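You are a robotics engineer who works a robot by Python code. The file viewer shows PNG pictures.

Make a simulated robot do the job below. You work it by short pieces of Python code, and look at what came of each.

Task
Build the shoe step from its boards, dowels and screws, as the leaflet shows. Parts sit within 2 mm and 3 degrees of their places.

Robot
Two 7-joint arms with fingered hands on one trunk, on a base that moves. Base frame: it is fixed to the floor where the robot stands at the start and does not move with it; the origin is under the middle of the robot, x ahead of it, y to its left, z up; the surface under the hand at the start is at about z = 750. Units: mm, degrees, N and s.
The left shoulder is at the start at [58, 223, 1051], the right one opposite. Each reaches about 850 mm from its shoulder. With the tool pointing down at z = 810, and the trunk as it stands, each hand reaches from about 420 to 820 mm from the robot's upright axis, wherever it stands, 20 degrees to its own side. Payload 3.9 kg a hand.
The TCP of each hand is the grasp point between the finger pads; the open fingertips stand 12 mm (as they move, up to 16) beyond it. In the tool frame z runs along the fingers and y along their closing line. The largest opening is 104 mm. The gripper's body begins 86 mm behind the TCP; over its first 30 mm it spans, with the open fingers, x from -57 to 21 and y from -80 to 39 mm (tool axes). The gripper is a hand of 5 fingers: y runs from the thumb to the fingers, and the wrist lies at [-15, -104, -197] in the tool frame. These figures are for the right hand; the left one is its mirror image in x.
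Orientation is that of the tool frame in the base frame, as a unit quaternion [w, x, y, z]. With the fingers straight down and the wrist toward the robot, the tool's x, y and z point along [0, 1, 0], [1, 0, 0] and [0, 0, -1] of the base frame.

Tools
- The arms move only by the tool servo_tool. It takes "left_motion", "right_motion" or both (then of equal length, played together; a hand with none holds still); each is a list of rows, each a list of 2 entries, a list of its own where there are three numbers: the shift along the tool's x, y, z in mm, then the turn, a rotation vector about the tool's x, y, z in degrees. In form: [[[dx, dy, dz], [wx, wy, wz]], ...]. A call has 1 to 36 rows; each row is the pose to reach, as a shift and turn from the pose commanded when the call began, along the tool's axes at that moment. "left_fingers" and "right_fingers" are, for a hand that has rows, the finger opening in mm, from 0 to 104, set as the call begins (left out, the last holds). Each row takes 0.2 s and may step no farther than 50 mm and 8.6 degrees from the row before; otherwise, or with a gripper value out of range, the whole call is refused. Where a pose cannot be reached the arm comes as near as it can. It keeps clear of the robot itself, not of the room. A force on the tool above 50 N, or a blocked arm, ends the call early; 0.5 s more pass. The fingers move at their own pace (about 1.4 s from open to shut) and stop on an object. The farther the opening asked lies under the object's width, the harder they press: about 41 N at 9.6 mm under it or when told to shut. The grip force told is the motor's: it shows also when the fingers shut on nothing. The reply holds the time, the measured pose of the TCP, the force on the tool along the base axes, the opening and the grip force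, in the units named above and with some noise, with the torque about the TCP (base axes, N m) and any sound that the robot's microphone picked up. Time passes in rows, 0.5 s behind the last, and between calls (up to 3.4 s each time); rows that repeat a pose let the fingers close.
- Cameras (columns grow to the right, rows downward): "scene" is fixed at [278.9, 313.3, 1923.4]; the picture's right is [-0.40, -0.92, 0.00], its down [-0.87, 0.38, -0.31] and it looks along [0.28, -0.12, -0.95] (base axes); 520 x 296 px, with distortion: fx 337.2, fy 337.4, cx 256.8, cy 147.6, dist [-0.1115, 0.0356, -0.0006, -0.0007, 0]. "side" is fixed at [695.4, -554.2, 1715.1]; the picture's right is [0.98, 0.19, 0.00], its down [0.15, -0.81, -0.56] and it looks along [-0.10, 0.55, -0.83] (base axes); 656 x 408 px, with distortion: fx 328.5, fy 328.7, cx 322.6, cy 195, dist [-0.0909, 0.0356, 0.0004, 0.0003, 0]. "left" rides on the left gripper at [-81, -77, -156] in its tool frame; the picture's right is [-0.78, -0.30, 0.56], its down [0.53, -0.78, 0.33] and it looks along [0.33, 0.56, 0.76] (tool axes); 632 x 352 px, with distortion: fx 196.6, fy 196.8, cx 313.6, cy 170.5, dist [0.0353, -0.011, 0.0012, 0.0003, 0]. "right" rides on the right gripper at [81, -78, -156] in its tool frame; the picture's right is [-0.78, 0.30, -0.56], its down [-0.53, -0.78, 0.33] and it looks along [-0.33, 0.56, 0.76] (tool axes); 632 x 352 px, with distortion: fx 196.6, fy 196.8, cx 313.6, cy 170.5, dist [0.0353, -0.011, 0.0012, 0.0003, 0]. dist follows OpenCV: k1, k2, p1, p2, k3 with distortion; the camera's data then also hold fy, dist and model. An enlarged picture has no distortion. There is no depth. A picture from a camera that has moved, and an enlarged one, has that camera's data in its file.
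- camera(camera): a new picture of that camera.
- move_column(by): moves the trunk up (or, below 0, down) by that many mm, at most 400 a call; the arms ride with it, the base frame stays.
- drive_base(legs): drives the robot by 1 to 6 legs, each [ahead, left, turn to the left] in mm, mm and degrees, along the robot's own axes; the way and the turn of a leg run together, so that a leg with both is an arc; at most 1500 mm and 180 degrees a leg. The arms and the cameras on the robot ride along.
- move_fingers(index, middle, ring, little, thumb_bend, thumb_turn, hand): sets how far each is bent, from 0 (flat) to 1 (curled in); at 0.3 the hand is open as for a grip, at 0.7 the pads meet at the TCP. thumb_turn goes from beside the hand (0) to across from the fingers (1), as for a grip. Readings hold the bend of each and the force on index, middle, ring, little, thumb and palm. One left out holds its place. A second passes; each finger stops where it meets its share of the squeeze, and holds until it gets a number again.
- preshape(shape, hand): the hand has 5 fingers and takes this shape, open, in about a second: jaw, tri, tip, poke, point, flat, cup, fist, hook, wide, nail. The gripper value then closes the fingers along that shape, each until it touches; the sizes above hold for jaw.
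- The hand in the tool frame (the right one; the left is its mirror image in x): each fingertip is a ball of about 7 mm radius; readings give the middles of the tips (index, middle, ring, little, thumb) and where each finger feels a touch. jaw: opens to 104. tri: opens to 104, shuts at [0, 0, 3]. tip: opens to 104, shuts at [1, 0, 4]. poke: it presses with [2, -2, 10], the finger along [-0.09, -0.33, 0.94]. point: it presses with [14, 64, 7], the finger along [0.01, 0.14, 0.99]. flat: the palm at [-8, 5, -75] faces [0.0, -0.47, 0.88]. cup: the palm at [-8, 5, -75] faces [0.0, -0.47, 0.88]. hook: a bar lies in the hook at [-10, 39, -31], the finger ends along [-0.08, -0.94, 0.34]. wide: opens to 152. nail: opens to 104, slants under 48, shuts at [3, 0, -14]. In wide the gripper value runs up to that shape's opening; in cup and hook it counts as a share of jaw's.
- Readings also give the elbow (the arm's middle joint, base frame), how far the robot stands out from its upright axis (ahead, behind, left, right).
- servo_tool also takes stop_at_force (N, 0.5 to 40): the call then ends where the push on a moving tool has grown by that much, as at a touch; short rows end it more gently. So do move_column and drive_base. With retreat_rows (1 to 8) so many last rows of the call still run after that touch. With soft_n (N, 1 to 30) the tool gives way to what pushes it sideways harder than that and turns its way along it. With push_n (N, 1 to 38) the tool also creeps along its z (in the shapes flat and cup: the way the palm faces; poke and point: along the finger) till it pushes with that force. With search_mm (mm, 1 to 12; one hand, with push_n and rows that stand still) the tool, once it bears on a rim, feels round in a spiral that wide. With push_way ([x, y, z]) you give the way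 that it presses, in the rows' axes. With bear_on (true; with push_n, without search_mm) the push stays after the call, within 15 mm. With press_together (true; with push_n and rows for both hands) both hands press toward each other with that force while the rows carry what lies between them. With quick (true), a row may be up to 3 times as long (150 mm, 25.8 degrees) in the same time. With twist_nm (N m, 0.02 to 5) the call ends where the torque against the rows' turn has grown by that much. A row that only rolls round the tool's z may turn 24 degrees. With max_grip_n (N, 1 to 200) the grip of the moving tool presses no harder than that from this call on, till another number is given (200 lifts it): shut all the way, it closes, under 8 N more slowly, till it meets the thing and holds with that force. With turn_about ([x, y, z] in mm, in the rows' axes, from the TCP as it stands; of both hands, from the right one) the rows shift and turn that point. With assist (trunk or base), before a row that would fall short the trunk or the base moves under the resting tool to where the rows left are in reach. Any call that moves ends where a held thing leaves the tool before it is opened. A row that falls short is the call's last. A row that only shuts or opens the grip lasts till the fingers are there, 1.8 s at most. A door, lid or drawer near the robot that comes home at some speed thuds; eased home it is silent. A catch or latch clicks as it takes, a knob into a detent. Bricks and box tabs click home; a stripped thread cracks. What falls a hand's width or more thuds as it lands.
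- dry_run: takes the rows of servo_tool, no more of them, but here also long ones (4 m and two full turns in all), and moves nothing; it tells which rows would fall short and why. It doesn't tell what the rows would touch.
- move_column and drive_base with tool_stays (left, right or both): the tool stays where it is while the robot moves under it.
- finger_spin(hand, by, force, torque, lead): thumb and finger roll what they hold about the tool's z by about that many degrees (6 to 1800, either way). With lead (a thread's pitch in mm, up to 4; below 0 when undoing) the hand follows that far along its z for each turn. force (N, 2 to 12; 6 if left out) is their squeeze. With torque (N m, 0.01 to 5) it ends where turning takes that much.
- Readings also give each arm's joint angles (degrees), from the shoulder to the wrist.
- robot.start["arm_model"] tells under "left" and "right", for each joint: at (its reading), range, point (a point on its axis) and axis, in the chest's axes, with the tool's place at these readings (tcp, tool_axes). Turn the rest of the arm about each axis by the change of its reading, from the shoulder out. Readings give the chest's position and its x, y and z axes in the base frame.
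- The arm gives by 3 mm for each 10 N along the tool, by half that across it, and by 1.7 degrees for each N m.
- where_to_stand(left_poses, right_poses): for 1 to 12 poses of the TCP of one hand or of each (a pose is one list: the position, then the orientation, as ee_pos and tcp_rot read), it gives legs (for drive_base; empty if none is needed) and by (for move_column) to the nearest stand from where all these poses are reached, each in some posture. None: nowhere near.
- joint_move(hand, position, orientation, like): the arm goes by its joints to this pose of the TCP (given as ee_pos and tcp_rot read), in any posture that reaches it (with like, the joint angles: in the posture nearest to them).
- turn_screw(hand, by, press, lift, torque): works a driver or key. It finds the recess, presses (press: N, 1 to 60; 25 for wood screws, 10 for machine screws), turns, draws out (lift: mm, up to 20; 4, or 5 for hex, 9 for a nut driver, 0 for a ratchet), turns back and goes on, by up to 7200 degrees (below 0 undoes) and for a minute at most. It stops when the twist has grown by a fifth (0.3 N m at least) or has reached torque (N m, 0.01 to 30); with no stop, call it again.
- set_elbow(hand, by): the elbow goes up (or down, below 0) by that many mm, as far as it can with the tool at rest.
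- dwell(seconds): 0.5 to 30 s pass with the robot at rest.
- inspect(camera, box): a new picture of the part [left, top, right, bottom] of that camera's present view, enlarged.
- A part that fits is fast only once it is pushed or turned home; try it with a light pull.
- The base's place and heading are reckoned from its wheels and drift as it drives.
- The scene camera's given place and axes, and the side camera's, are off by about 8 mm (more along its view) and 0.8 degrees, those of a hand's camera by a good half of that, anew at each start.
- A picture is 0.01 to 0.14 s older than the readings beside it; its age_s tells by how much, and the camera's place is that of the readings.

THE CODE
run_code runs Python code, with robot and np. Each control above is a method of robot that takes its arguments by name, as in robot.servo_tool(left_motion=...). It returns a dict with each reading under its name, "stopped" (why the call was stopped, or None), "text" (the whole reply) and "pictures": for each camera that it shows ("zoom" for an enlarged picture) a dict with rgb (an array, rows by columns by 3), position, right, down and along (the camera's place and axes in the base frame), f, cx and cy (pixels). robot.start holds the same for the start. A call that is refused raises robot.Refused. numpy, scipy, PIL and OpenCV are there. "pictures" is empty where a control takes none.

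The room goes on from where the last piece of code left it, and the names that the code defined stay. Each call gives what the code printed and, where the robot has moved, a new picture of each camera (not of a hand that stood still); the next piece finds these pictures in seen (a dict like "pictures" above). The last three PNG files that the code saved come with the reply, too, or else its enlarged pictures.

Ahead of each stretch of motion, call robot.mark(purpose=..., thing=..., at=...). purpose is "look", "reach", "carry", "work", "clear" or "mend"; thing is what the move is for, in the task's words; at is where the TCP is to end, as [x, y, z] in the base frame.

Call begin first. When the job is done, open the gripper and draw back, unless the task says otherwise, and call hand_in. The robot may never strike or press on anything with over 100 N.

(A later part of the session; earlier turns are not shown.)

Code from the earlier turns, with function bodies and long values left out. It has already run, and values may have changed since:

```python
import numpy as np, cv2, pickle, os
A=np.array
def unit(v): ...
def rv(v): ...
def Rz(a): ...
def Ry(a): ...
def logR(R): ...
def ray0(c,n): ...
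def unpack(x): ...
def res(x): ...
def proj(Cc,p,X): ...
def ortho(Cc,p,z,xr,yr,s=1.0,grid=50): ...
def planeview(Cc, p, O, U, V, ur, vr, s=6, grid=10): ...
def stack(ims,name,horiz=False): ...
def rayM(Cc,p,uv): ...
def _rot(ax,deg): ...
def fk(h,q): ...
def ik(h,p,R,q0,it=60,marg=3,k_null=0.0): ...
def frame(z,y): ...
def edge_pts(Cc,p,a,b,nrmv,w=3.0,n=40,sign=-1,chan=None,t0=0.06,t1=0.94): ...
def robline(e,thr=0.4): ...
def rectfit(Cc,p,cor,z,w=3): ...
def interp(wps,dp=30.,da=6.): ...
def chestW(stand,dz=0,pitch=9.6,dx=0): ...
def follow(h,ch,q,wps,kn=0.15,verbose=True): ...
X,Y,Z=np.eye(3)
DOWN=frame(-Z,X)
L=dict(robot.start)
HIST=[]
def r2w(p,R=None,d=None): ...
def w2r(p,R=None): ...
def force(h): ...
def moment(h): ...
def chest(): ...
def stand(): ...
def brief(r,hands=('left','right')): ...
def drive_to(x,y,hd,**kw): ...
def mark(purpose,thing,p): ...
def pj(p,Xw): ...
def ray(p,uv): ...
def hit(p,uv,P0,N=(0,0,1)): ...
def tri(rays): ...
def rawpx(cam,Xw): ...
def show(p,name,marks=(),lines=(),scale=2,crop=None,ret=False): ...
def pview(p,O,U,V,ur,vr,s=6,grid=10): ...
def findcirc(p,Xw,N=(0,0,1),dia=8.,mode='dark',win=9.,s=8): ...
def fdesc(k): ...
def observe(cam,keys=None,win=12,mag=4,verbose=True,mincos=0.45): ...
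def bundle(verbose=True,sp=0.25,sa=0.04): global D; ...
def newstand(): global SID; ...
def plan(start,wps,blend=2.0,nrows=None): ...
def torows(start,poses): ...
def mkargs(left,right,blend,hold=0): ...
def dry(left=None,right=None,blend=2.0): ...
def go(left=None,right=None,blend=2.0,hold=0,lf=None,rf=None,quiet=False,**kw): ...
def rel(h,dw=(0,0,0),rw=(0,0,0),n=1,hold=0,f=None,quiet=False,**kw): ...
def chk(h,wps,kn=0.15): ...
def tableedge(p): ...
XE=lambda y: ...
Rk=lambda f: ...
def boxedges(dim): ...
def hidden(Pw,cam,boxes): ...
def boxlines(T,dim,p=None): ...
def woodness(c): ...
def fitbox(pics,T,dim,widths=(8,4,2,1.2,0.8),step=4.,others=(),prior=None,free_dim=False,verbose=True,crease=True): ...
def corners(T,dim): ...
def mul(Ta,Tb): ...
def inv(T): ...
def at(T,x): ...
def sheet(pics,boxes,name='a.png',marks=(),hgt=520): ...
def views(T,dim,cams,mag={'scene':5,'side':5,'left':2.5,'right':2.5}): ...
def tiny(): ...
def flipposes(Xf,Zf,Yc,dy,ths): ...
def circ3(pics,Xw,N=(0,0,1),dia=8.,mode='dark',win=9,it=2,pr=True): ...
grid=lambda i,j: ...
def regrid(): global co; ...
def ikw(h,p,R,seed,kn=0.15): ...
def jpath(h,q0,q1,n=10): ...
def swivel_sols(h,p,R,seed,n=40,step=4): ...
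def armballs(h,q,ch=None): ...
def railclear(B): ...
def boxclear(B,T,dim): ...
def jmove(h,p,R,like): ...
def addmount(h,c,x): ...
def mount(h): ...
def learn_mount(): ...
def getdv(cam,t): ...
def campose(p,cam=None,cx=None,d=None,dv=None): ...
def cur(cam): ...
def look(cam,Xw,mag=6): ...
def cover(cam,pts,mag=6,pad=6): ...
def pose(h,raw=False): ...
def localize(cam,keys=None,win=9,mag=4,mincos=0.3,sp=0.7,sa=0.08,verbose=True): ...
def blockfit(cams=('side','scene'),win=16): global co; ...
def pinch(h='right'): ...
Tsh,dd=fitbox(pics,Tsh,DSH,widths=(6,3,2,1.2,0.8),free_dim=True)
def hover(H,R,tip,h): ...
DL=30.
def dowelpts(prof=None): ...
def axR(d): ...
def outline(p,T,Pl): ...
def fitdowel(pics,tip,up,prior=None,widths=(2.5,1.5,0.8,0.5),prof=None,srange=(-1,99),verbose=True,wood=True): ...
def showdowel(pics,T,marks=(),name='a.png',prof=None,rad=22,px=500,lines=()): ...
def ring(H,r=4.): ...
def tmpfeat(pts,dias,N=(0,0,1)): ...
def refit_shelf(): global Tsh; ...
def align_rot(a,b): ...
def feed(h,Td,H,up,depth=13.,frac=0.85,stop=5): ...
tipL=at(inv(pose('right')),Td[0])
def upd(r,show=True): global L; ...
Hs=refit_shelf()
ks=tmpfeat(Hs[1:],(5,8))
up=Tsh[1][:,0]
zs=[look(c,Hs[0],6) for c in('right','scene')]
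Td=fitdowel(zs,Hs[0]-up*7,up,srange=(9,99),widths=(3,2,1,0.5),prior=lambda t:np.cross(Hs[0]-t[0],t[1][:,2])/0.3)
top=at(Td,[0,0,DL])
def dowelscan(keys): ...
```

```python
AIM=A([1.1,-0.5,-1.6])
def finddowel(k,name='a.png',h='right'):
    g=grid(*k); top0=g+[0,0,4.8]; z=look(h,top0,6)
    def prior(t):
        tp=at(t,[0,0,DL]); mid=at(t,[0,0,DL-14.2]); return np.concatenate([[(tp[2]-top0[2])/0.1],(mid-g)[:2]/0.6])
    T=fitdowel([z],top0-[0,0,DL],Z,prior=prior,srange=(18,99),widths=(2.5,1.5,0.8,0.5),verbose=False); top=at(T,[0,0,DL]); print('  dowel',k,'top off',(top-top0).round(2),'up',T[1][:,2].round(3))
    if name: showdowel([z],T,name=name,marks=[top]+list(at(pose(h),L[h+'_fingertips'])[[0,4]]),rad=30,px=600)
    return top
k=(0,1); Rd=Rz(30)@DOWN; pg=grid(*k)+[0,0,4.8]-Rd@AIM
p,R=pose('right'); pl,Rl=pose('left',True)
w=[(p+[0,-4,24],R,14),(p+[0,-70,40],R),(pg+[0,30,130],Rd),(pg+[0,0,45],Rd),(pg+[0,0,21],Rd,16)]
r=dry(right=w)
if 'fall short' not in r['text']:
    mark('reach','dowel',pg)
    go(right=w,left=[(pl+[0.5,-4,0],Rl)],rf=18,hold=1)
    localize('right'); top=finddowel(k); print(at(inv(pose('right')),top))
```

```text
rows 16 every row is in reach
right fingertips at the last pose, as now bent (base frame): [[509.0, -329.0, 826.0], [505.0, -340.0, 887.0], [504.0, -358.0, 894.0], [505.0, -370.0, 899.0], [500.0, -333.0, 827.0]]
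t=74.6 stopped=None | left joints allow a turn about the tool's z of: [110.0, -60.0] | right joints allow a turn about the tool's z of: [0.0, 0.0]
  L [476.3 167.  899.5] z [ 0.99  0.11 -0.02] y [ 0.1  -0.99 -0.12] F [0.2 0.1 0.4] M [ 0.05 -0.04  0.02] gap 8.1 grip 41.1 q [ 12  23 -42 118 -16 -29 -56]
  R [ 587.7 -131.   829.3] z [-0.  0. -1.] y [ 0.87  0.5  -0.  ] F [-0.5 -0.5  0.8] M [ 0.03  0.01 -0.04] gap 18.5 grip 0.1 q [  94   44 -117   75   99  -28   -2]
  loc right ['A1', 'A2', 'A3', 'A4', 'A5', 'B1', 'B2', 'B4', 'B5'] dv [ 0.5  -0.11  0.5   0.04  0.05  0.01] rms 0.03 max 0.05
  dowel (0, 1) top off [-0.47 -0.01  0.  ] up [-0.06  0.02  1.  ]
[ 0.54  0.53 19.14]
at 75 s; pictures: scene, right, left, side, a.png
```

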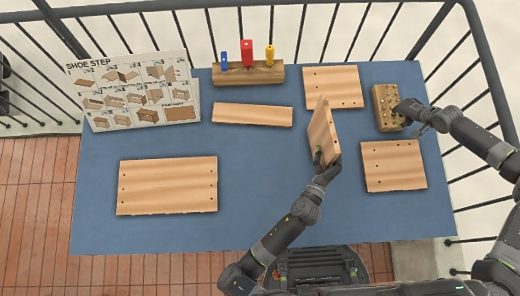

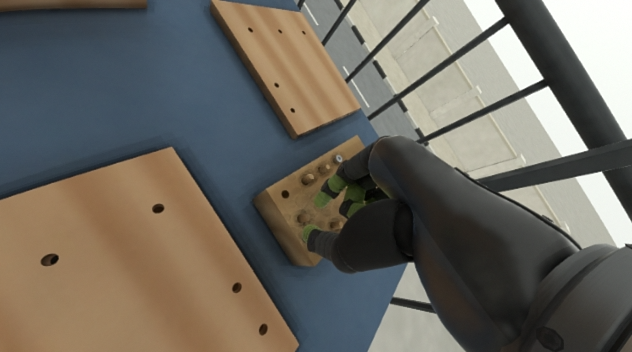

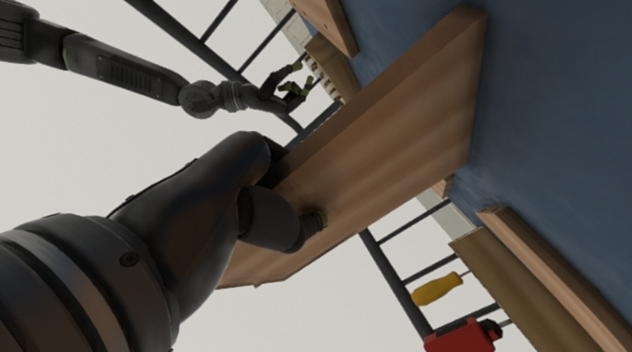

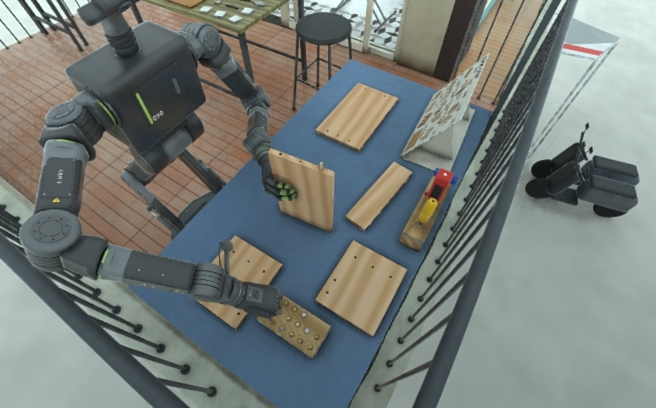

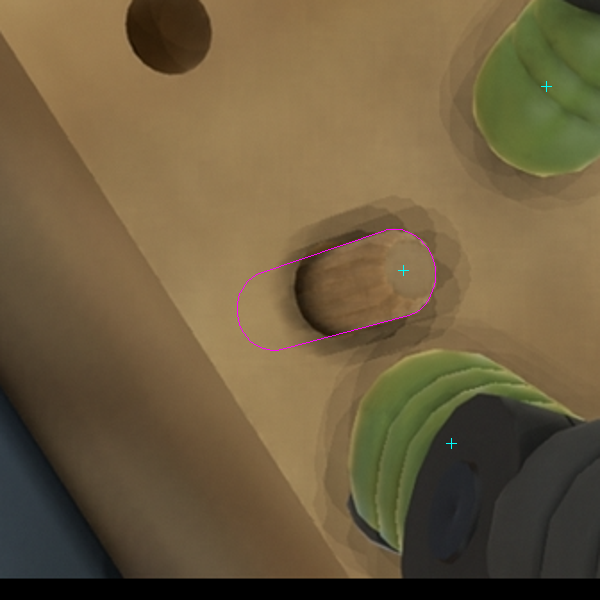

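```python
def grab(k,top,h='right'):
    p,R=pose(h); e=at(inv((p,R)),top)-AIM
    go(**{h:[(p+R@A([e[0],e[1],e[2]*0.5]),R,8),(p+R@e,R,8)]},blend=1,hold=1,quiet=True)
    localize(h,verbose=False); p,R=pose(h); e=at(inv((p,R)),top)-AIM; print('  aim error',e.round(2),'F',force(h).round(1))
    if abs(e[0])>0.8 or abs(e[1])>1.8 or e[2]>1.3 or e[2]<-1.6:
        rel(h,R@e,n=1,hold=1,quiet=True); localize(h,verbose=False); p,R=pose(h); e=at(inv((p,R)),top)-AIM; print('  aim error',e.round(2))
    rel(h,f=0,max_grip_n=6,hold=1,quiet=True); ax=pinch(h)
    return len(ax)==2
if grab(k,top):
    p,R=pose('right'); mark('carry','dowel',p+[0,0,30])
    r=rel('right',(0,0,24),n=5,stop_at_force=2.5); pinch()
    p,R=pose('right')
    show(look('right',p+R[:,2]*10,6),'a.png',marks=[at((p,R),[1.5,0,-1.8]),at((p,R),[1.5,0,28.2])],scale=1.5)
Hs=refit_shelf()
```

```text
aim error [-0.75 -0.2  -0.21] F [-0.5 -0.5  0.5]
  tips [[0.7, 9.8, 4.4], [0.2, -7.8, 3.0]] touch [[0.0, 5.1, 3.0], [0.3, -3.0, 2.9]] axis [[-0.6, 1.1], [0.4, 1.0]] F 5.1 5.1
t=78.7 stopped=None | right joints allow a turn about the tool's z of: [0.0, 0.0]
  R [ 589.5 -130.   832.8] z [-0.  0. -1.] y [ 0.87  0.5  -0.  ] F [ 0.5  0.5 -0.5] M [ 0.   -0.04 -0.02] gap 5.8 grip 2.6 q [  94   44 -117   75  100  -28   -2]
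  tips [[0.7, 9.8, 4.4], [-0.6, -8.7, 3.4]] touch [[0.3, 5.0, 4.3], [-0.9, -2.4, 3.6]] axis [[-0.0, 1.0], [-1.1, 1.6]] F 2.7 2.9
fit [502.64 171.89 902.27] sd [0.02 0.01 0.03 0.   0.01 0.01] [('scene', 289, 267, 0.09), ('side', 318, 285, 0.06)] 
  shelf rot [-0.01 -0.05  6.23]
at 79 s; pictures: scene, right, side, a.png
```

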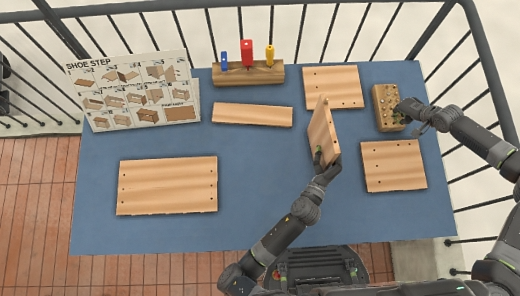

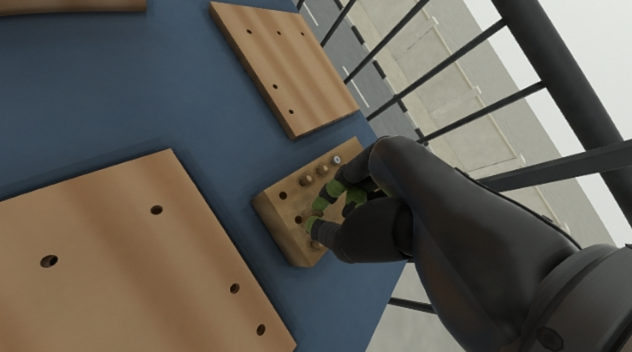

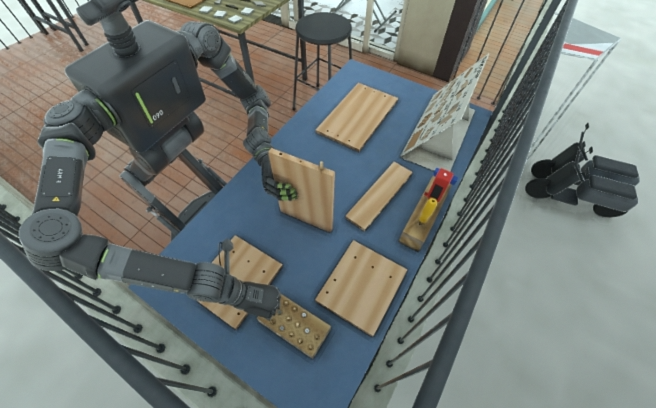

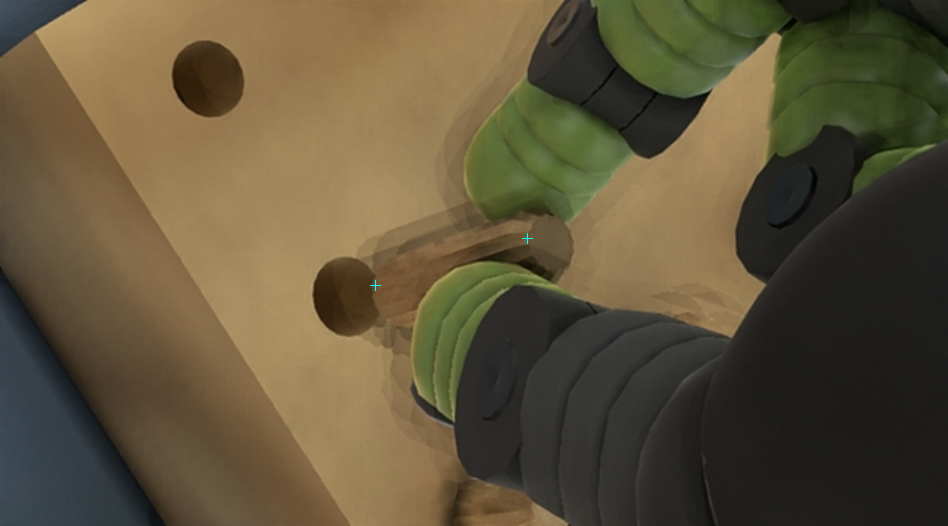

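```python
tipT=A([-0.5,0.3,28.2]); Rd2=Rz(25)@DOWN
ph=hover(Hs[2],Rd2,tipT,8)
p,R=pose('right')
w=[(p+[0,0,25],R,25),(A([520,-40,1050]),Rd2),(ph+[10,-60,32],Rd2),(ph+[0,0,20],Rd2,30),(ph,Rd2,12)]
r=dry(right=w)
def measure_over(H,others,dias,statics,cams=('right','side','scene'),h='right',top=None):
    global tipT
    ks=tmpfeat(others,dias); localize(h,keys=ks+statics,win=8,sp=1.0)
    p,R=pose(h); tp=at((p,R),tipT); zs=[look(c,tp,6) for c in cams]
    ax=pinch(h); tp_=A(L[h+'_fingertips']); xy=np.mean(list(ax)+[(tp_[0,:2]+tp_[4,:2])/2],0); g0=at((p,R),[xy[0],xy[1],3.6])
    Td=fitdowel(zs,tp,-R[:,2],widths=(3.5,2.5,1.5,0.8,0.5),prior=lambda t:(at(t,[0,0,DL-5.3])-g0)/A([0.9,0.9,0.7]))
    print('  tip in tool',at(inv((p,R)),Td[0]).round(1),'top',at(inv((p,R)),at(Td,[0,0,DL])).round(1),'hole-tip',(H-Td[0]).round(2))
    showdowel(zs,Td,lines=[ring(H)]); return Td
if 'fall short' not in r['text']:
    mark('carry','dowel',ph-[0,0,15])
    go(right=w,hold=1,rf=0,max_grip_n=6)
    Hs=refit_shelf()
    Td=measure_over(Hs[2],Hs[1:],(5,8),['E','K','A1','A2','A3','A4','A5','B4','B5','B1'])
```

```text
rows 17 every row is in reach
right fingertips at the last pose, as now bent (base frame): [[484.0, -1.0, 1084.0], [472.0, -12.0, 1143.0], [470.0, -28.0, 1151.0], [470.0, -39.0, 1156.0], [465.0, -3.0, 1086.0]]
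t=82.7 stopped=None | right joints allow a turn about the tool's z of: [100.0, -140.0]
  R [ 440.5  166.2 1088.9] z [ 0. -0. -1.] y [ 0.9   0.43 -0.  ] F [-0.1  0.1 -0.8] M [-0.02 -0.02  0.01] gap 4.1 grip 2.9 q [ 132   17 -112  104   91  -54   65]
fit [502.65 172.24 902.2 ] sd [0.02 0.01 0.03 0.   0.01 0.01] [('scene', 284, 247, 0.08), ('side', 342, 325, 0.06)] 
  shelf rot [-0.1  -0.01  6.2 ]
  loc right ['K', 'A4', 'B4', 'B5', 'B1'] dv [0.69 0.36 1.1  0.04 0.01 0.12] rms 0.03 max 0.06
  tips [[0.7, 9.8, 4.4], [-0.6, -8.7, 3.4]] touch [[0.6, 5.2, 4.4], [-0.2, -1.7, 2.9]] axis [[0.5, 1.2], [0.0, 2.3]] F 2.5 2.5
dowel tip [ 441.97  164.69 1061.  ] up [-0.02  0.03  1.  ] sd [0.04 0.03 0.06 0.15 0.17] [('right', 68, 41), ('side', 46, 27), ('scene', 56, 40)]
  tip in tool [-0.9 -0.  27.4] top [ 0.2 -0.3 -2.6] hole-tip [ 0.98  1.34 -7.22]
at 83 s; pictures: scene, right, side, a.png
```

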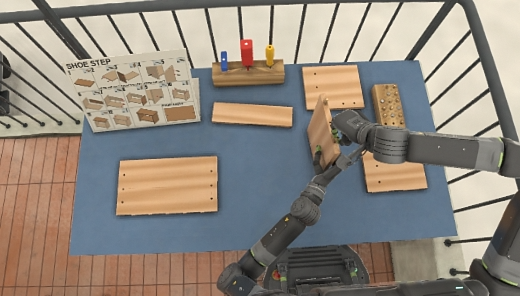

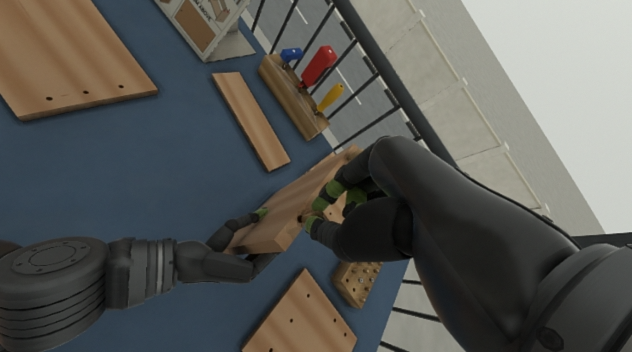

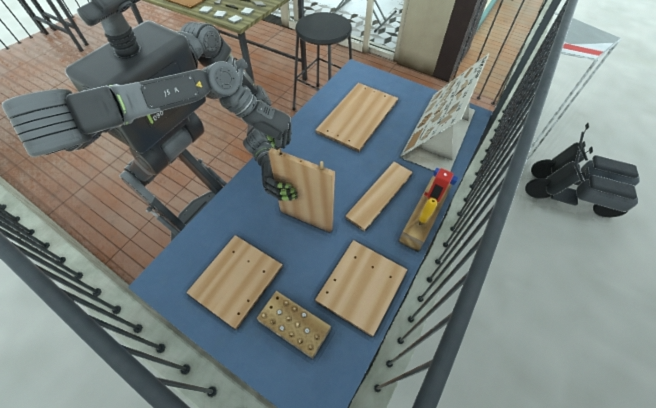

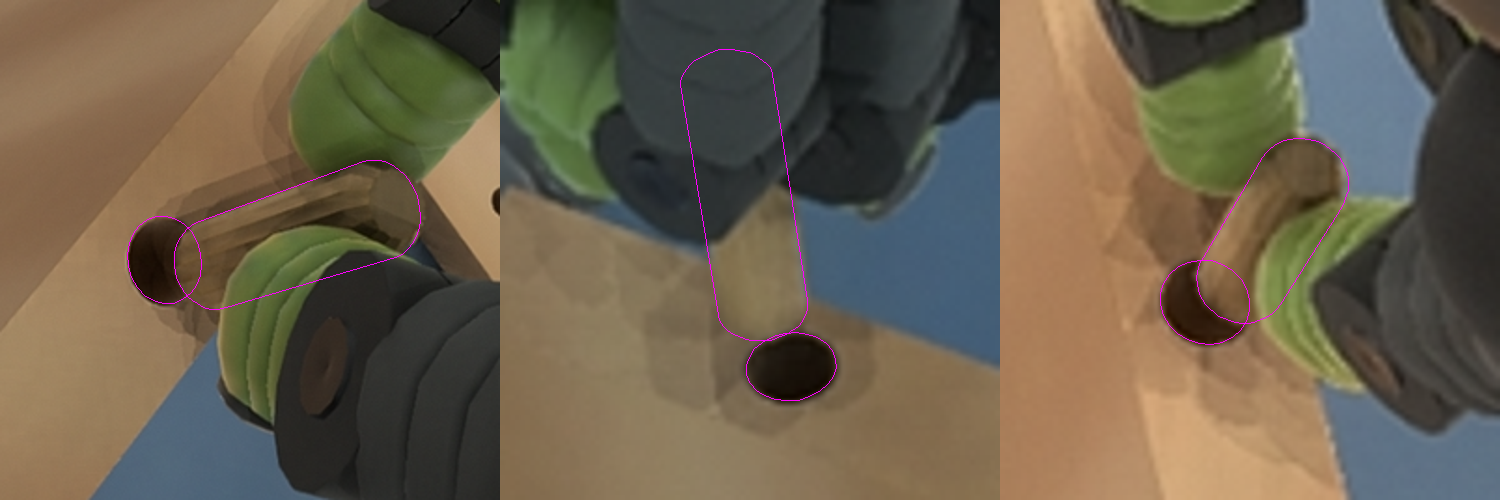

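```python
mark('work','dowel',Hs[2]+[0,0,19])
tipL=at(inv(pose('right')),Td[0])
feed('right',Td,Hs[2],Tsh[1][:,0],depth=8,stop=2.5); pinch()
print('tip depth about',Hs[2][2]-at(pose('right'),tipL)[2])
Hs=refit_shelf(); up=Tsh[1][:,0]
zs=[look(c,Hs[2],6) for c in('right','scene','side')]
Td=fitdowel(zs[1:],Hs[2]-up*7,up,srange=(9,99),widths=(3,2,1,0.5),prior=lambda t:np.cross(Hs[2]-t[0],t[1][:,2])/0.3); print('sticks out',(at(Td,[0,0,DL])-Hs[2])@up)
showdowel(zs,Td,lines=[ring(Hs[2])])
```

```text
t=84.5 stopped=stopped in row 6 (right hand): the force on the tool changed by as much as was asked; the commanded pose now lies on the row's line, as far along as the tool got | right joints allow a turn about the tool's z of: [120.0, -140.0] | stopped in row 6 (right hand): the force on the tool changed by as much as was asked; the commanded pose now lies on the row's line, as far along as the tool got
  R [ 442.3  167.1 1076.3] z [-0.02  0.02 -1.  ] y [ 0.9   0.43 -0.01] F [-0.3 -0.6 -2.5] M [ 0.01  0.01 -0.02] gap 4.3 grip 4.0 q [ 130   17 -112  104   90  -53   65]
  tips [[0.6, 8.8, 4.0], [-0.6, -8.7, 3.4]] touch [[0.2, 3.6, 4.6], [0.3, -2.8, 2.7]] axis [[-0.1, -0.4], [0.9, 1.2]] F 3.5 3.8
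tip depth about 4.896620341593916
fit [502.73 172.04 902.21] sd [0.02 0.01 0.03 0.   0.01 0.01] [('scene', 282, 236, 0.08), ('side', 339, 326, 0.07)] 
  shelf rot [ 0.03 -0.02  6.12]
dowel tip [ 442.96  165.56 1048.27] up [ 0.02 -0.01  1.  ] sd [0.43 0.33 2.61 2.   2.74] [('scene', 36, 22), ('side', 5, 3)]
sticks out 24.486247485233335
at 85 s; pictures: scene, right, side, a.png
```

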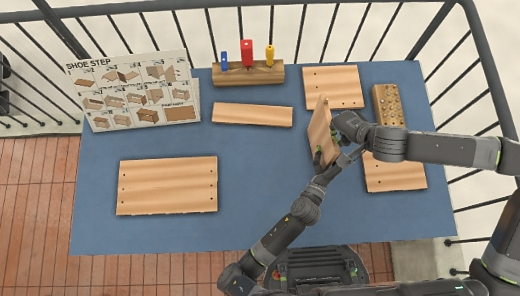

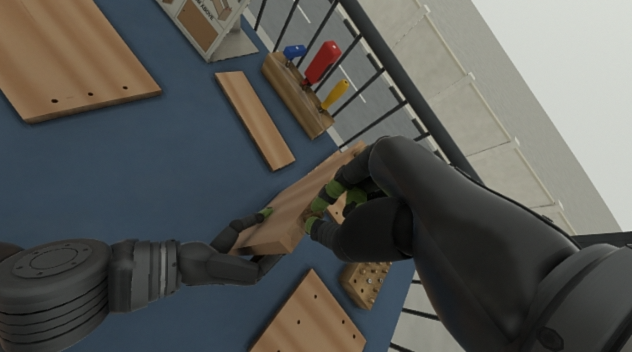

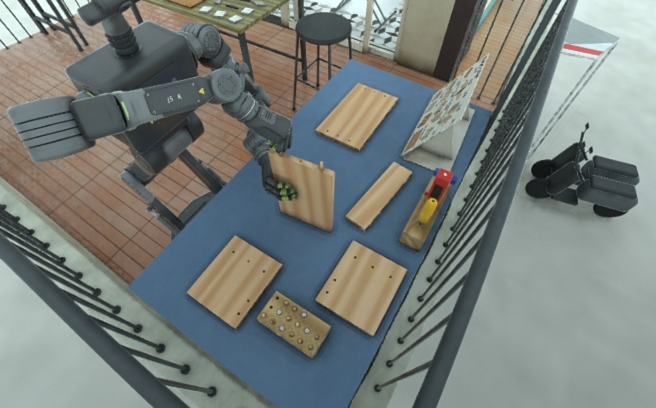

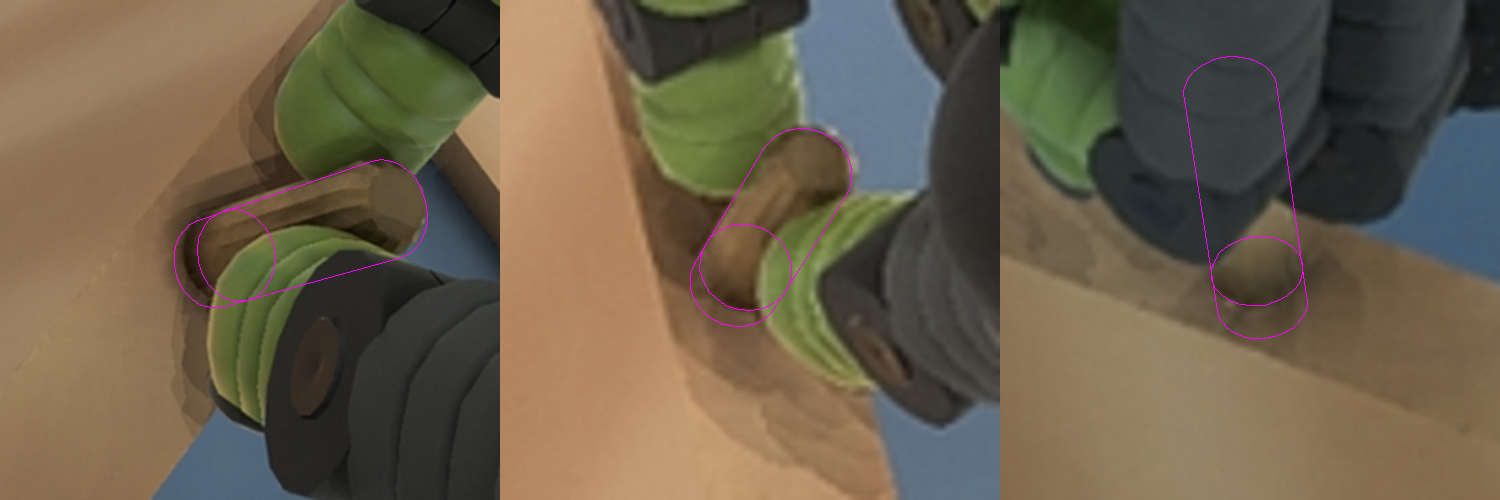

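```python
topw=at(Td,[0,0,DL]); Rp=Rz(25)@Ry(10)@DOWN
mark('work','dowel',topw)
p,R=pose('right',True)
go(right=[(p+[0,0,1],R,1),(p+[0,0,22],R,12)],rf=16,blend=1,max_grip_n=200)
upd(robot.preshape(shape='poke',hand='right'),False); print(L['right_fingertips'])
ft=A(L['right_fingertips'][0])
go(right=[(topw+[0,0,7+5]-Rp@ft,Rp,10,5)],blend=1,hold=1)
Hs=refit_shelf(); up=Tsh[1][:,0]
ks=tmpfeat(Hs[1:2],(5,)); localize('right',keys=ks+['E','K','A1','A2','A3','A4','A5','B4','B5','B1','B2','B3','T4','T5','T6'],win=8,sp=1.0)
zs=[look(c,Hs[2]+[0,0,15],6) for c in('right','scene','side')]
Td=fitdowel(zs,Hs[2]-up*5.5,up,srange=(9,99),widths=(3,2,1,0.5),prior=lambda t:np.cross(Hs[2]-t[0],t[1][:,2])/0.3); topw=at(Td,[0,0,DL]); print('sticks out',(topw-Hs[2])@up)
fw=at(pose('right'),L['right_fingertips'][0]); print('top - fingertip',topw-fw)
showdowel(zs,Td,lines=[ring(Hs[2])],marks=[fw],rad=32)
```

```text
t=86.7 stopped=None | right joints allow a turn about the tool's z of: [110.0, -140.0]
  R [ 442.2  165.5 1099.6] z [-0.02  0.02 -1.  ] y [ 0.9   0.43 -0.01] F [-0.2  0.7  0.2] M [-0.01 -0.01  0.  ] gap 14.8 grip 0.0 q [ 131   18 -110  102   93  -56   62]
[[0.5, 12.9, 5.8], [-8.3, -4.2, -44.1], [-25.0, -7.9, -49.9], [-39.2, -8.7, -56.7], [35.7, 39.9, -31.0]]
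t=90.4 stopped=None | right joints allow a turn about the tool's z of: [80.0, -120.0]
  R [ 434.1  159.  1098.5] z [-0.16 -0.07 -0.98] y [ 0.89  0.42 -0.18] F [ 0.5  0.6 -0.4] M [-0.    0.01  0.  ] gap 0.0 grip 0.0 q [ 129   15 -108   95  103  -64   53]
fit [502.67 172.17 902.23] sd [0.02 0.01 0.03 0.   0.01 0.01] [('scene', 266, 236, 0.09), ('side', 343, 323, 0.07)] 
  shelf rot [-0.03 -0.02  6.13]
  loc right ['x8', 'E', 'K', 'B4', 'B5', 'B1', 'B2', 'B3', 'T4', 'T5', 'T6'] dv [-0.34 -0.55  0.35  0.07  0.03  0.12] rms 0.04 max 0.11
dowel tip [ 443.58  165.8  1042.51] up [-0.03  0.    1.  ] sd [0.44 0.38 0.16 0.91 1.01] [('right', 25, 17), ('scene', 20, 12), ('side', 65, 30)]
sticks out 18.70361445576284
top - fingertip [ 16.83   4.85 -27.76]
at 90 s; pictures: scene, right, side, a.png
```

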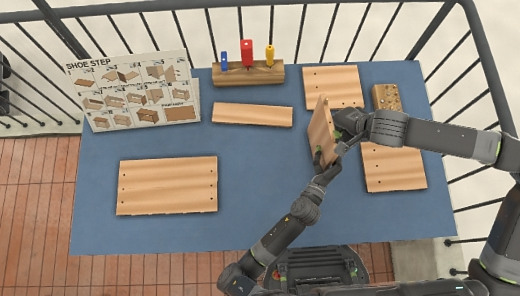

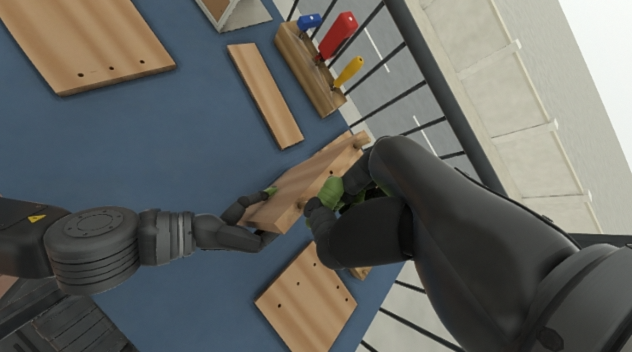

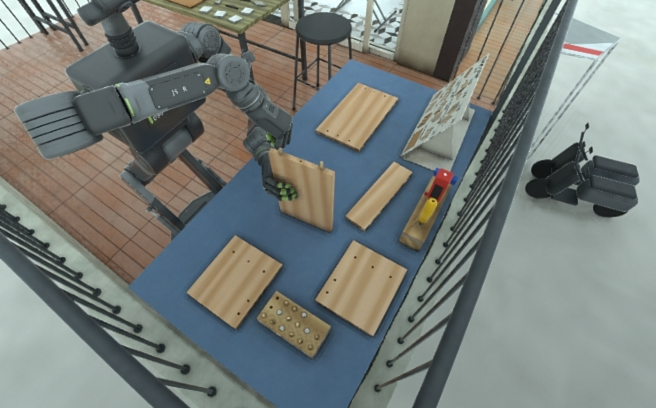

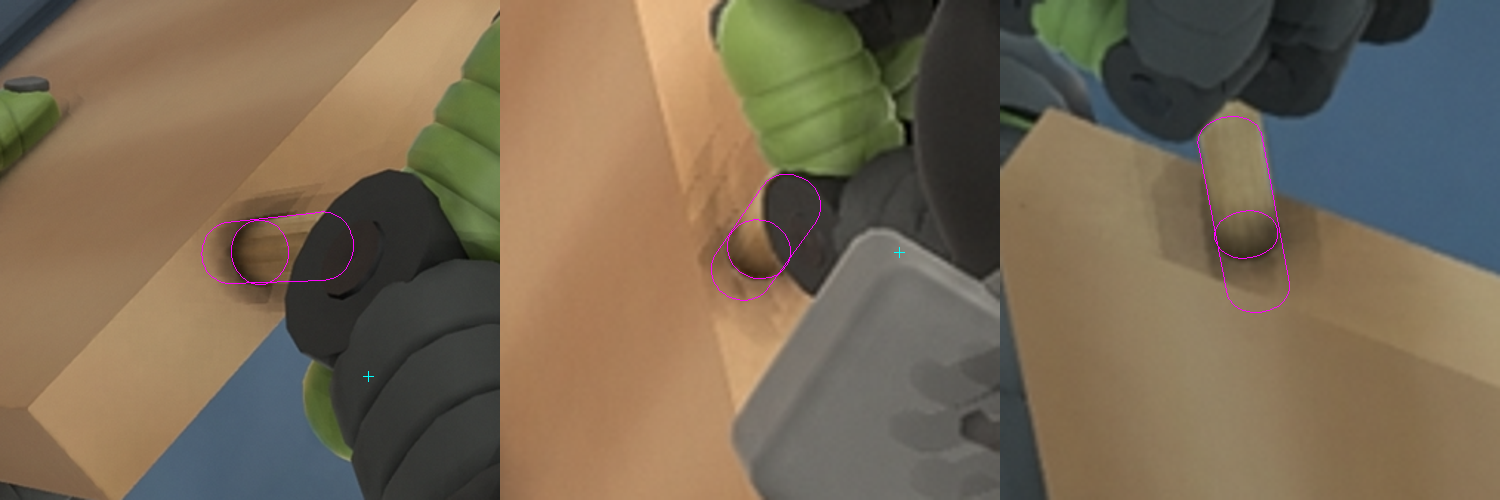

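```python
print(L['right_shape'],L['right_fingertips'],L['right_bend'],L['right_finger forces']); print(HIST[-2]['text'][-1500:]); 
r=robot.dry_run(right_motion=[[[0,0,0],[0,0,0]]]); print(r['text'])
p,R=pose('right')
stack([show(look(c,p,m),None,marks=at((p,R),L['right_fingertips']),scale=1.2) for c,m in(('right',3),('scene',6),('left',6))],'a.png')
```

```text
poke [[4.7, -7.5, -0.8], [-8.8, -4.4, -47.1], [-25.5, -7.1, -54.5], [-38.0, -9.4, -62.2], [16.3, 8.6, -37.5]] [0.73, 0.93, 0.95, 0.96, 1.0, 0.86] [0.0, 0.1, 0.0, 0.0, 0.1, 0.0]
time_s: 88.3
left_ee_pos: [508.9, -11.5, 899.7]
left_tcp_rot: [0.049, 0.702, -0.135, 0.698]
left_wrist_force: [0.3, -0.1, 2.4]
left_moment: [0.09, -0.01, 0.01]
left_finger_gap: 8.5
left_grasp_force: 40.9
left_shape: jaw
left_bend: [0.67, 0.68, 0.69, 0.69, 0.65, 1.0]
left_finger forces: [20.4, 10.7, 6.2, 0.1, 37.2, 0.0]
left_fingertips: [[-7.1, 12.5, 3.2], [10.9, 10.9, 3.1], [26.6, 8.0, -0.2], [42.1, 9.5, -12.0], [0.4, -12.6, 2.1]]
left_touch: [[-6.7, 8.0, 3.5], [9.6, 6.1, 2.6], [26.7, 4.8, 0.3], -, [-0.3, -8.0, 2.5]]
left_joint angles: [12.4, 23.4, -41.7, 117.8, -16.3, -29.2, -55.5]
left_elbow: [237.1, 412.8, 856.7]
right_ee_pos: [475.0, -3.3, 1099.3]
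right_tcp_rot: [-0.013, 0.68, 0.733, 0.005]
right_wrist_force: [0.0, -0.5, 0.0]
right_moment: [-0.01, 0.01, -0.02]
right_finger_gap: 0.0
right_grasp_force: 0.0
right_shape: poke
right_bend: [0.6, 0.91, 0.92, 0.92, 0.0, 0.07]
right_finger forces: [0.0, 0.0, 0.0, 0.1, 0.0, 0.0]
right_fingertips: [[0.5, 12.9, 5.8], [-8.3, -4.2, -44.1], [-25.0, -7.9, -49.9], [-39.2, -8.7, -56.7], [35.7, 39.9, -31.0]]
right_joint angles: [131.2, 17.7, -109.6, 102.2, 93.1, -55.7, 62.4]
right_elbow: [183.7, -259.4, 1347.6]
trunk travel left (down, up): [-274.0, 117.0]
robot x, y, heading: [31.3, 124.9, -21.0]
stands out: [511.0, 382.0, 416.0, 370.0]
chest position: [19.0, 130.7, 1159.4]
chest axes: [[0.9318, -0.3594, -0.0514], [0.3598, 0.933, -0.0001], [0.048, -0.0184, 0.9987]]
every row is in reach
right fingertips at the last pose, as now bent (base frame): [[458.0, -1.0, 1100.0], [470.0, -14.0, 1146.0], [470.0, -30.0, 1154.0], [470.0, -42.0, 1161.0], [480.0, 12.0, 1135.0]]
at 90 s; pictures: scene, side, a.png
```

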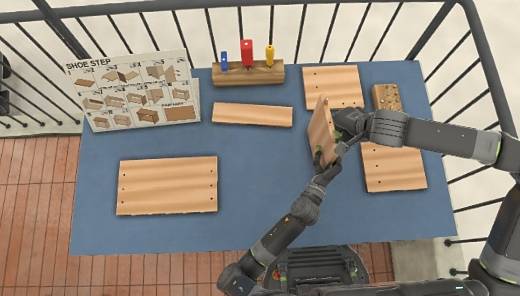

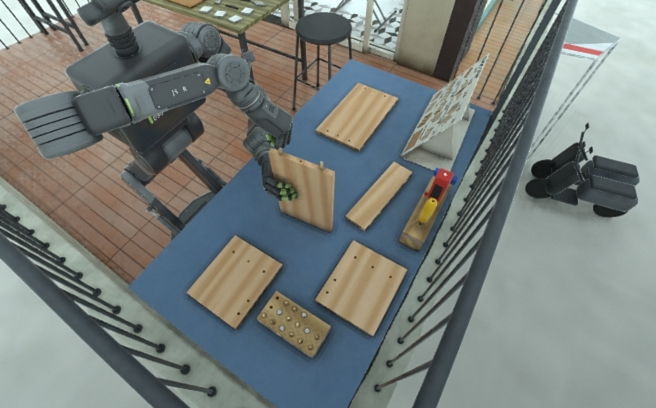

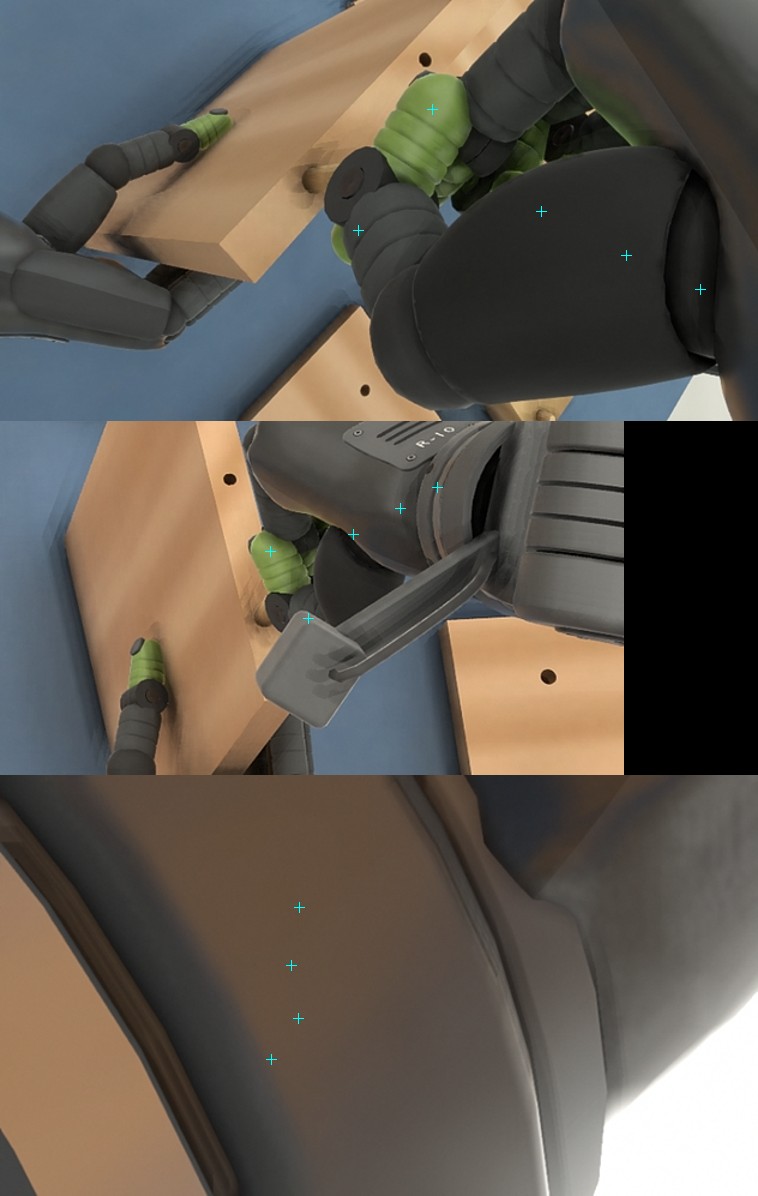

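```python
topw=Hs[2]+up*24.5
ft=A(L['right_fingertips'][0]); p,R=pose('right')
go(right=[(topw+[0,0,7+6]-R@ft,R,10,5)],blend=1,hold=1); print(L['right_fingertips'])
localize('right',keys=ks+['E','K','A1','A2','A3','A4','A5','B4','B5','B1','B2','B3','T4','T5','T6'],win=8,sp=1.0)
Hs=refit_shelf(); up=Tsh[1][:,0]; topw=Hs[2]+up*24.5
fw=at(pose('right'),L['right_fingertips'][0]); print('top - fingertip',topw-fw)
zs=[look(c,Hs[2]+[0,0,15],6) for c in('right','scene','side')]
showdowel(zs,(topw-up*DL,axR(up)),lines=[ring(Hs[2]),ring(fw,7)],marks=[fw],rad=36)
```

```text
t=91.8 stopped=None | right joints allow a turn about the tool's z of: [80.0, -120.0]
  R [ 452.   164.5 1089.4] z [-0.16 -0.07 -0.98] y [ 0.89  0.42 -0.18] F [ 0.  -0.6 -0.5] M [ 0.01  0.   -0.02] gap 0.0 grip 0.0 q [ 128   13 -109   92  104  -63   51]
[[3.9, -8.1, -0.1], [-8.8, -4.4, -47.1], [-25.5, -7.1, -54.5], [-38.0, -9.4, -62.2], [16.3, 8.6, -37.5]]
  loc right ['E', 'K', 'B4', 'B5', 'B1', 'B2', 'B3', 'T4', 'T5', 'T6'] dv [ 0.19 -0.04 -0.05 -0.02  0.01  0.08] rms 0.03 max 0.07
fit [502.72 172.19 902.15] sd [0.02 0.01 0.03 0.   0.01 0.01] [('scene', 263, 239, 0.08), ('side', 339, 318, 0.07)] 
  shelf rot [-0.02 -0.02  6.11]
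top - fingertip [ -0.17   1.27 -12.85]
at 92 s; pictures: scene, right, side, a.png
```

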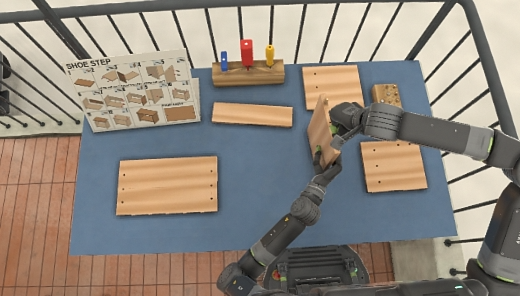

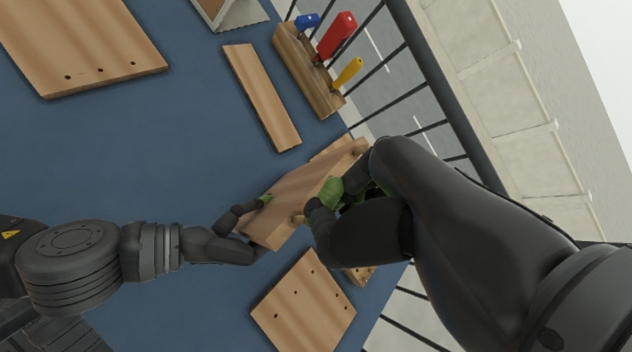

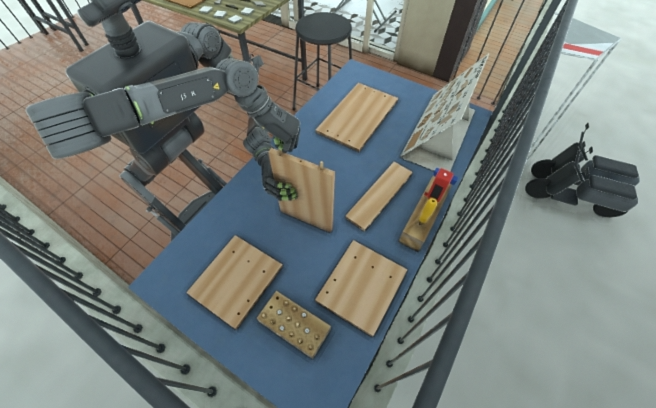

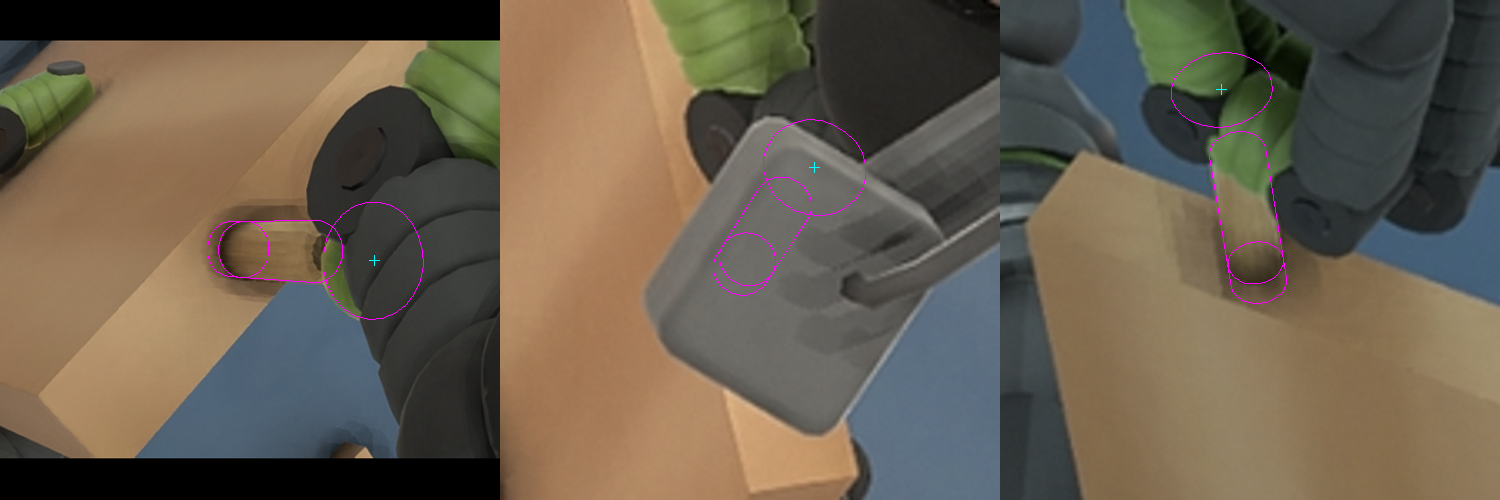

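```python
p,R=pose('right'); tips=at((p,R),L['right_fingertips'])
z=look('side',fw,6); z2=look('left',fw,6)
print(rawpx('left',fw))
stack([show(z,None,crop=(fw,130),scale=3.2),show(z,None,crop=(fw,130),scale=3.2,marks=list(tips)+[topw])],'a.png',True)
```

```text
[161.65 304.56]
at 92 s; pictures: a.png
```

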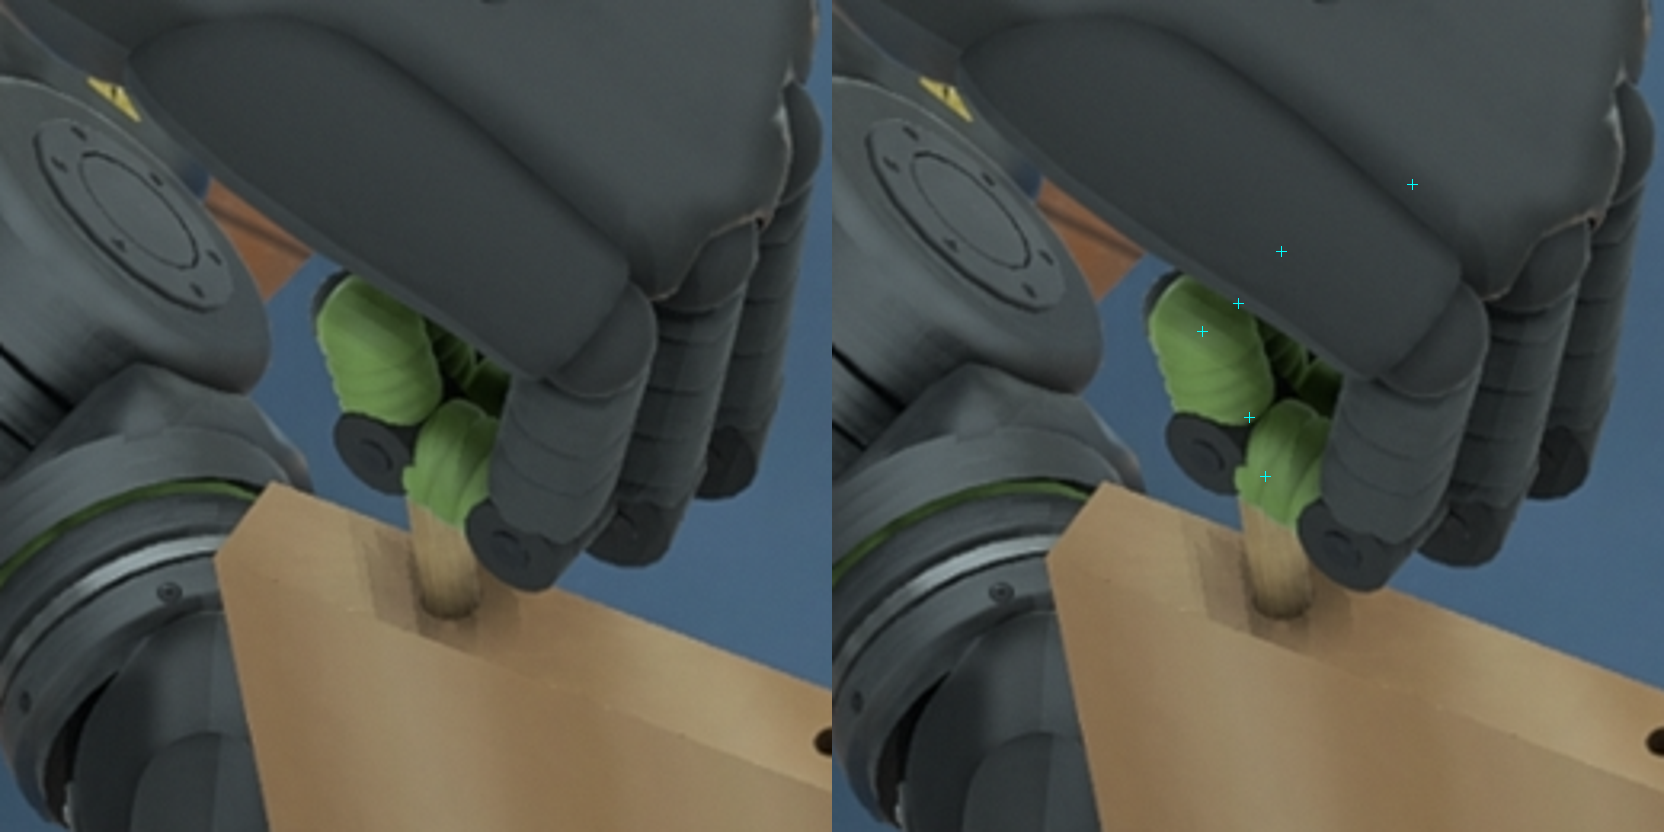

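```python
Rp=Rz(25)@Ry(-19)@DOWN; ft=A([4.3,-7.8,-0.4])
go(right=[(topw+[0,0,7+4]-Rp@ft,Rp,10,7)],blend=1,hold=1); print(L['right_fingertips'])
localize('right',keys=ks+['E','K','A1','A2','A3','A4','A5','B4','B5','B1','B2','B3','T4','T5','T6'],win=8,sp=1.0)
Hs=refit_shelf(); up=Tsh[1][:,0]; topw=Hs[2]+up*24.5
fw=at(pose('right'),(ft+A(L['right_fingertips'][0]))/2); e=topw-fw; print('top - fingertip',e)
p,R=pose('right')
if np.linalg.norm(e[:2])<3.5:
    r=go(right=[(p+[e[0],e[1],-2],R,3),(p+[e[0],e[1],e[2]+7-16.5-10],R,4)],blend=1,stop_at_force=30); print(L['right_fingertips'][0],L['right_finger forces'],L.get('right_touch'))
    fw=at(pose('right'),L['right_fingertips'][0]); print('fingertip over the end face',fw-Hs[2])
    Hs=refit_shelf()
zs=[look(c,Hs[2]+[0,0,8],6) for c in('right','scene','side')]
showdowel(zs,(Hs[2]-up*19,axR(up)),lines=[ring(Hs[2])],marks=[fw],rad=36)
```

```text
t=93.7 stopped=None | right joints allow a turn about the tool's z of: [120.0, -30.0]
  R [ 451.   165.1 1091.5] z [ 0.3   0.14 -0.94] y [0.85 0.4  0.33] F [-0.3 -0.2 -0.3] M [-0.01  0.01  0.  ] gap 0.0 grip 0.0 q [ 132   21 -115  118   56  -51   93]
[[3.9, -8.1, -0.1], [-8.8, -4.4, -47.1], [-25.5, -7.1, -54.5], [-38.0, -9.4, -62.2], [16.3, 8.6, -37.5]]
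  loc right ['K', 'A4', 'A5', 'T4', 'T5'] dv [ 0.02 -0.46  0.43  0.08  0.    0.07] rms 0.02 max 0.04
fit [502.7  172.26 902.16] sd [0.02 0.01 0.03 0.   0.01 0.01] [('scene', 277, 253, 0.06), ('side', 343, 321, 0.06)] 
  shelf rot [-0.05 -0.02  6.12]
top - fingertip [ -0.07  -0.15 -11.03]
t=96.1 stopped=None | right joints allow a turn about the tool's z of: [110.0, -50.0]
  R [ 449.1  165.6 1076.3] z [ 0.31  0.15 -0.94] y [0.85 0.4  0.34] F [-3.6 -1.3 27.6] M [-0.03  0.15 -0.01] gap 0.0 grip 0.1 q [ 130   21 -116  119   52  -52   97]
[3.2, -6.1, 1.1] [26.4, 0.1, 0.1, 0.1, 0.0, 0.1] [[3.0, -6.6, 4.2], None, None, None, None]
fingertip over the end face [-0.07  0.21 19.48]
fit [502.59 172.94 902.16] sd [0.02 0.01 0.03 0.   0.01 0.01] [('scene', 284, 256, 0.07), ('side', 335, 319, 0.07)] 
  shelf rot [-0.32 -0.05  6.11]
at 96 s; pictures: scene, right, side, a.png
```

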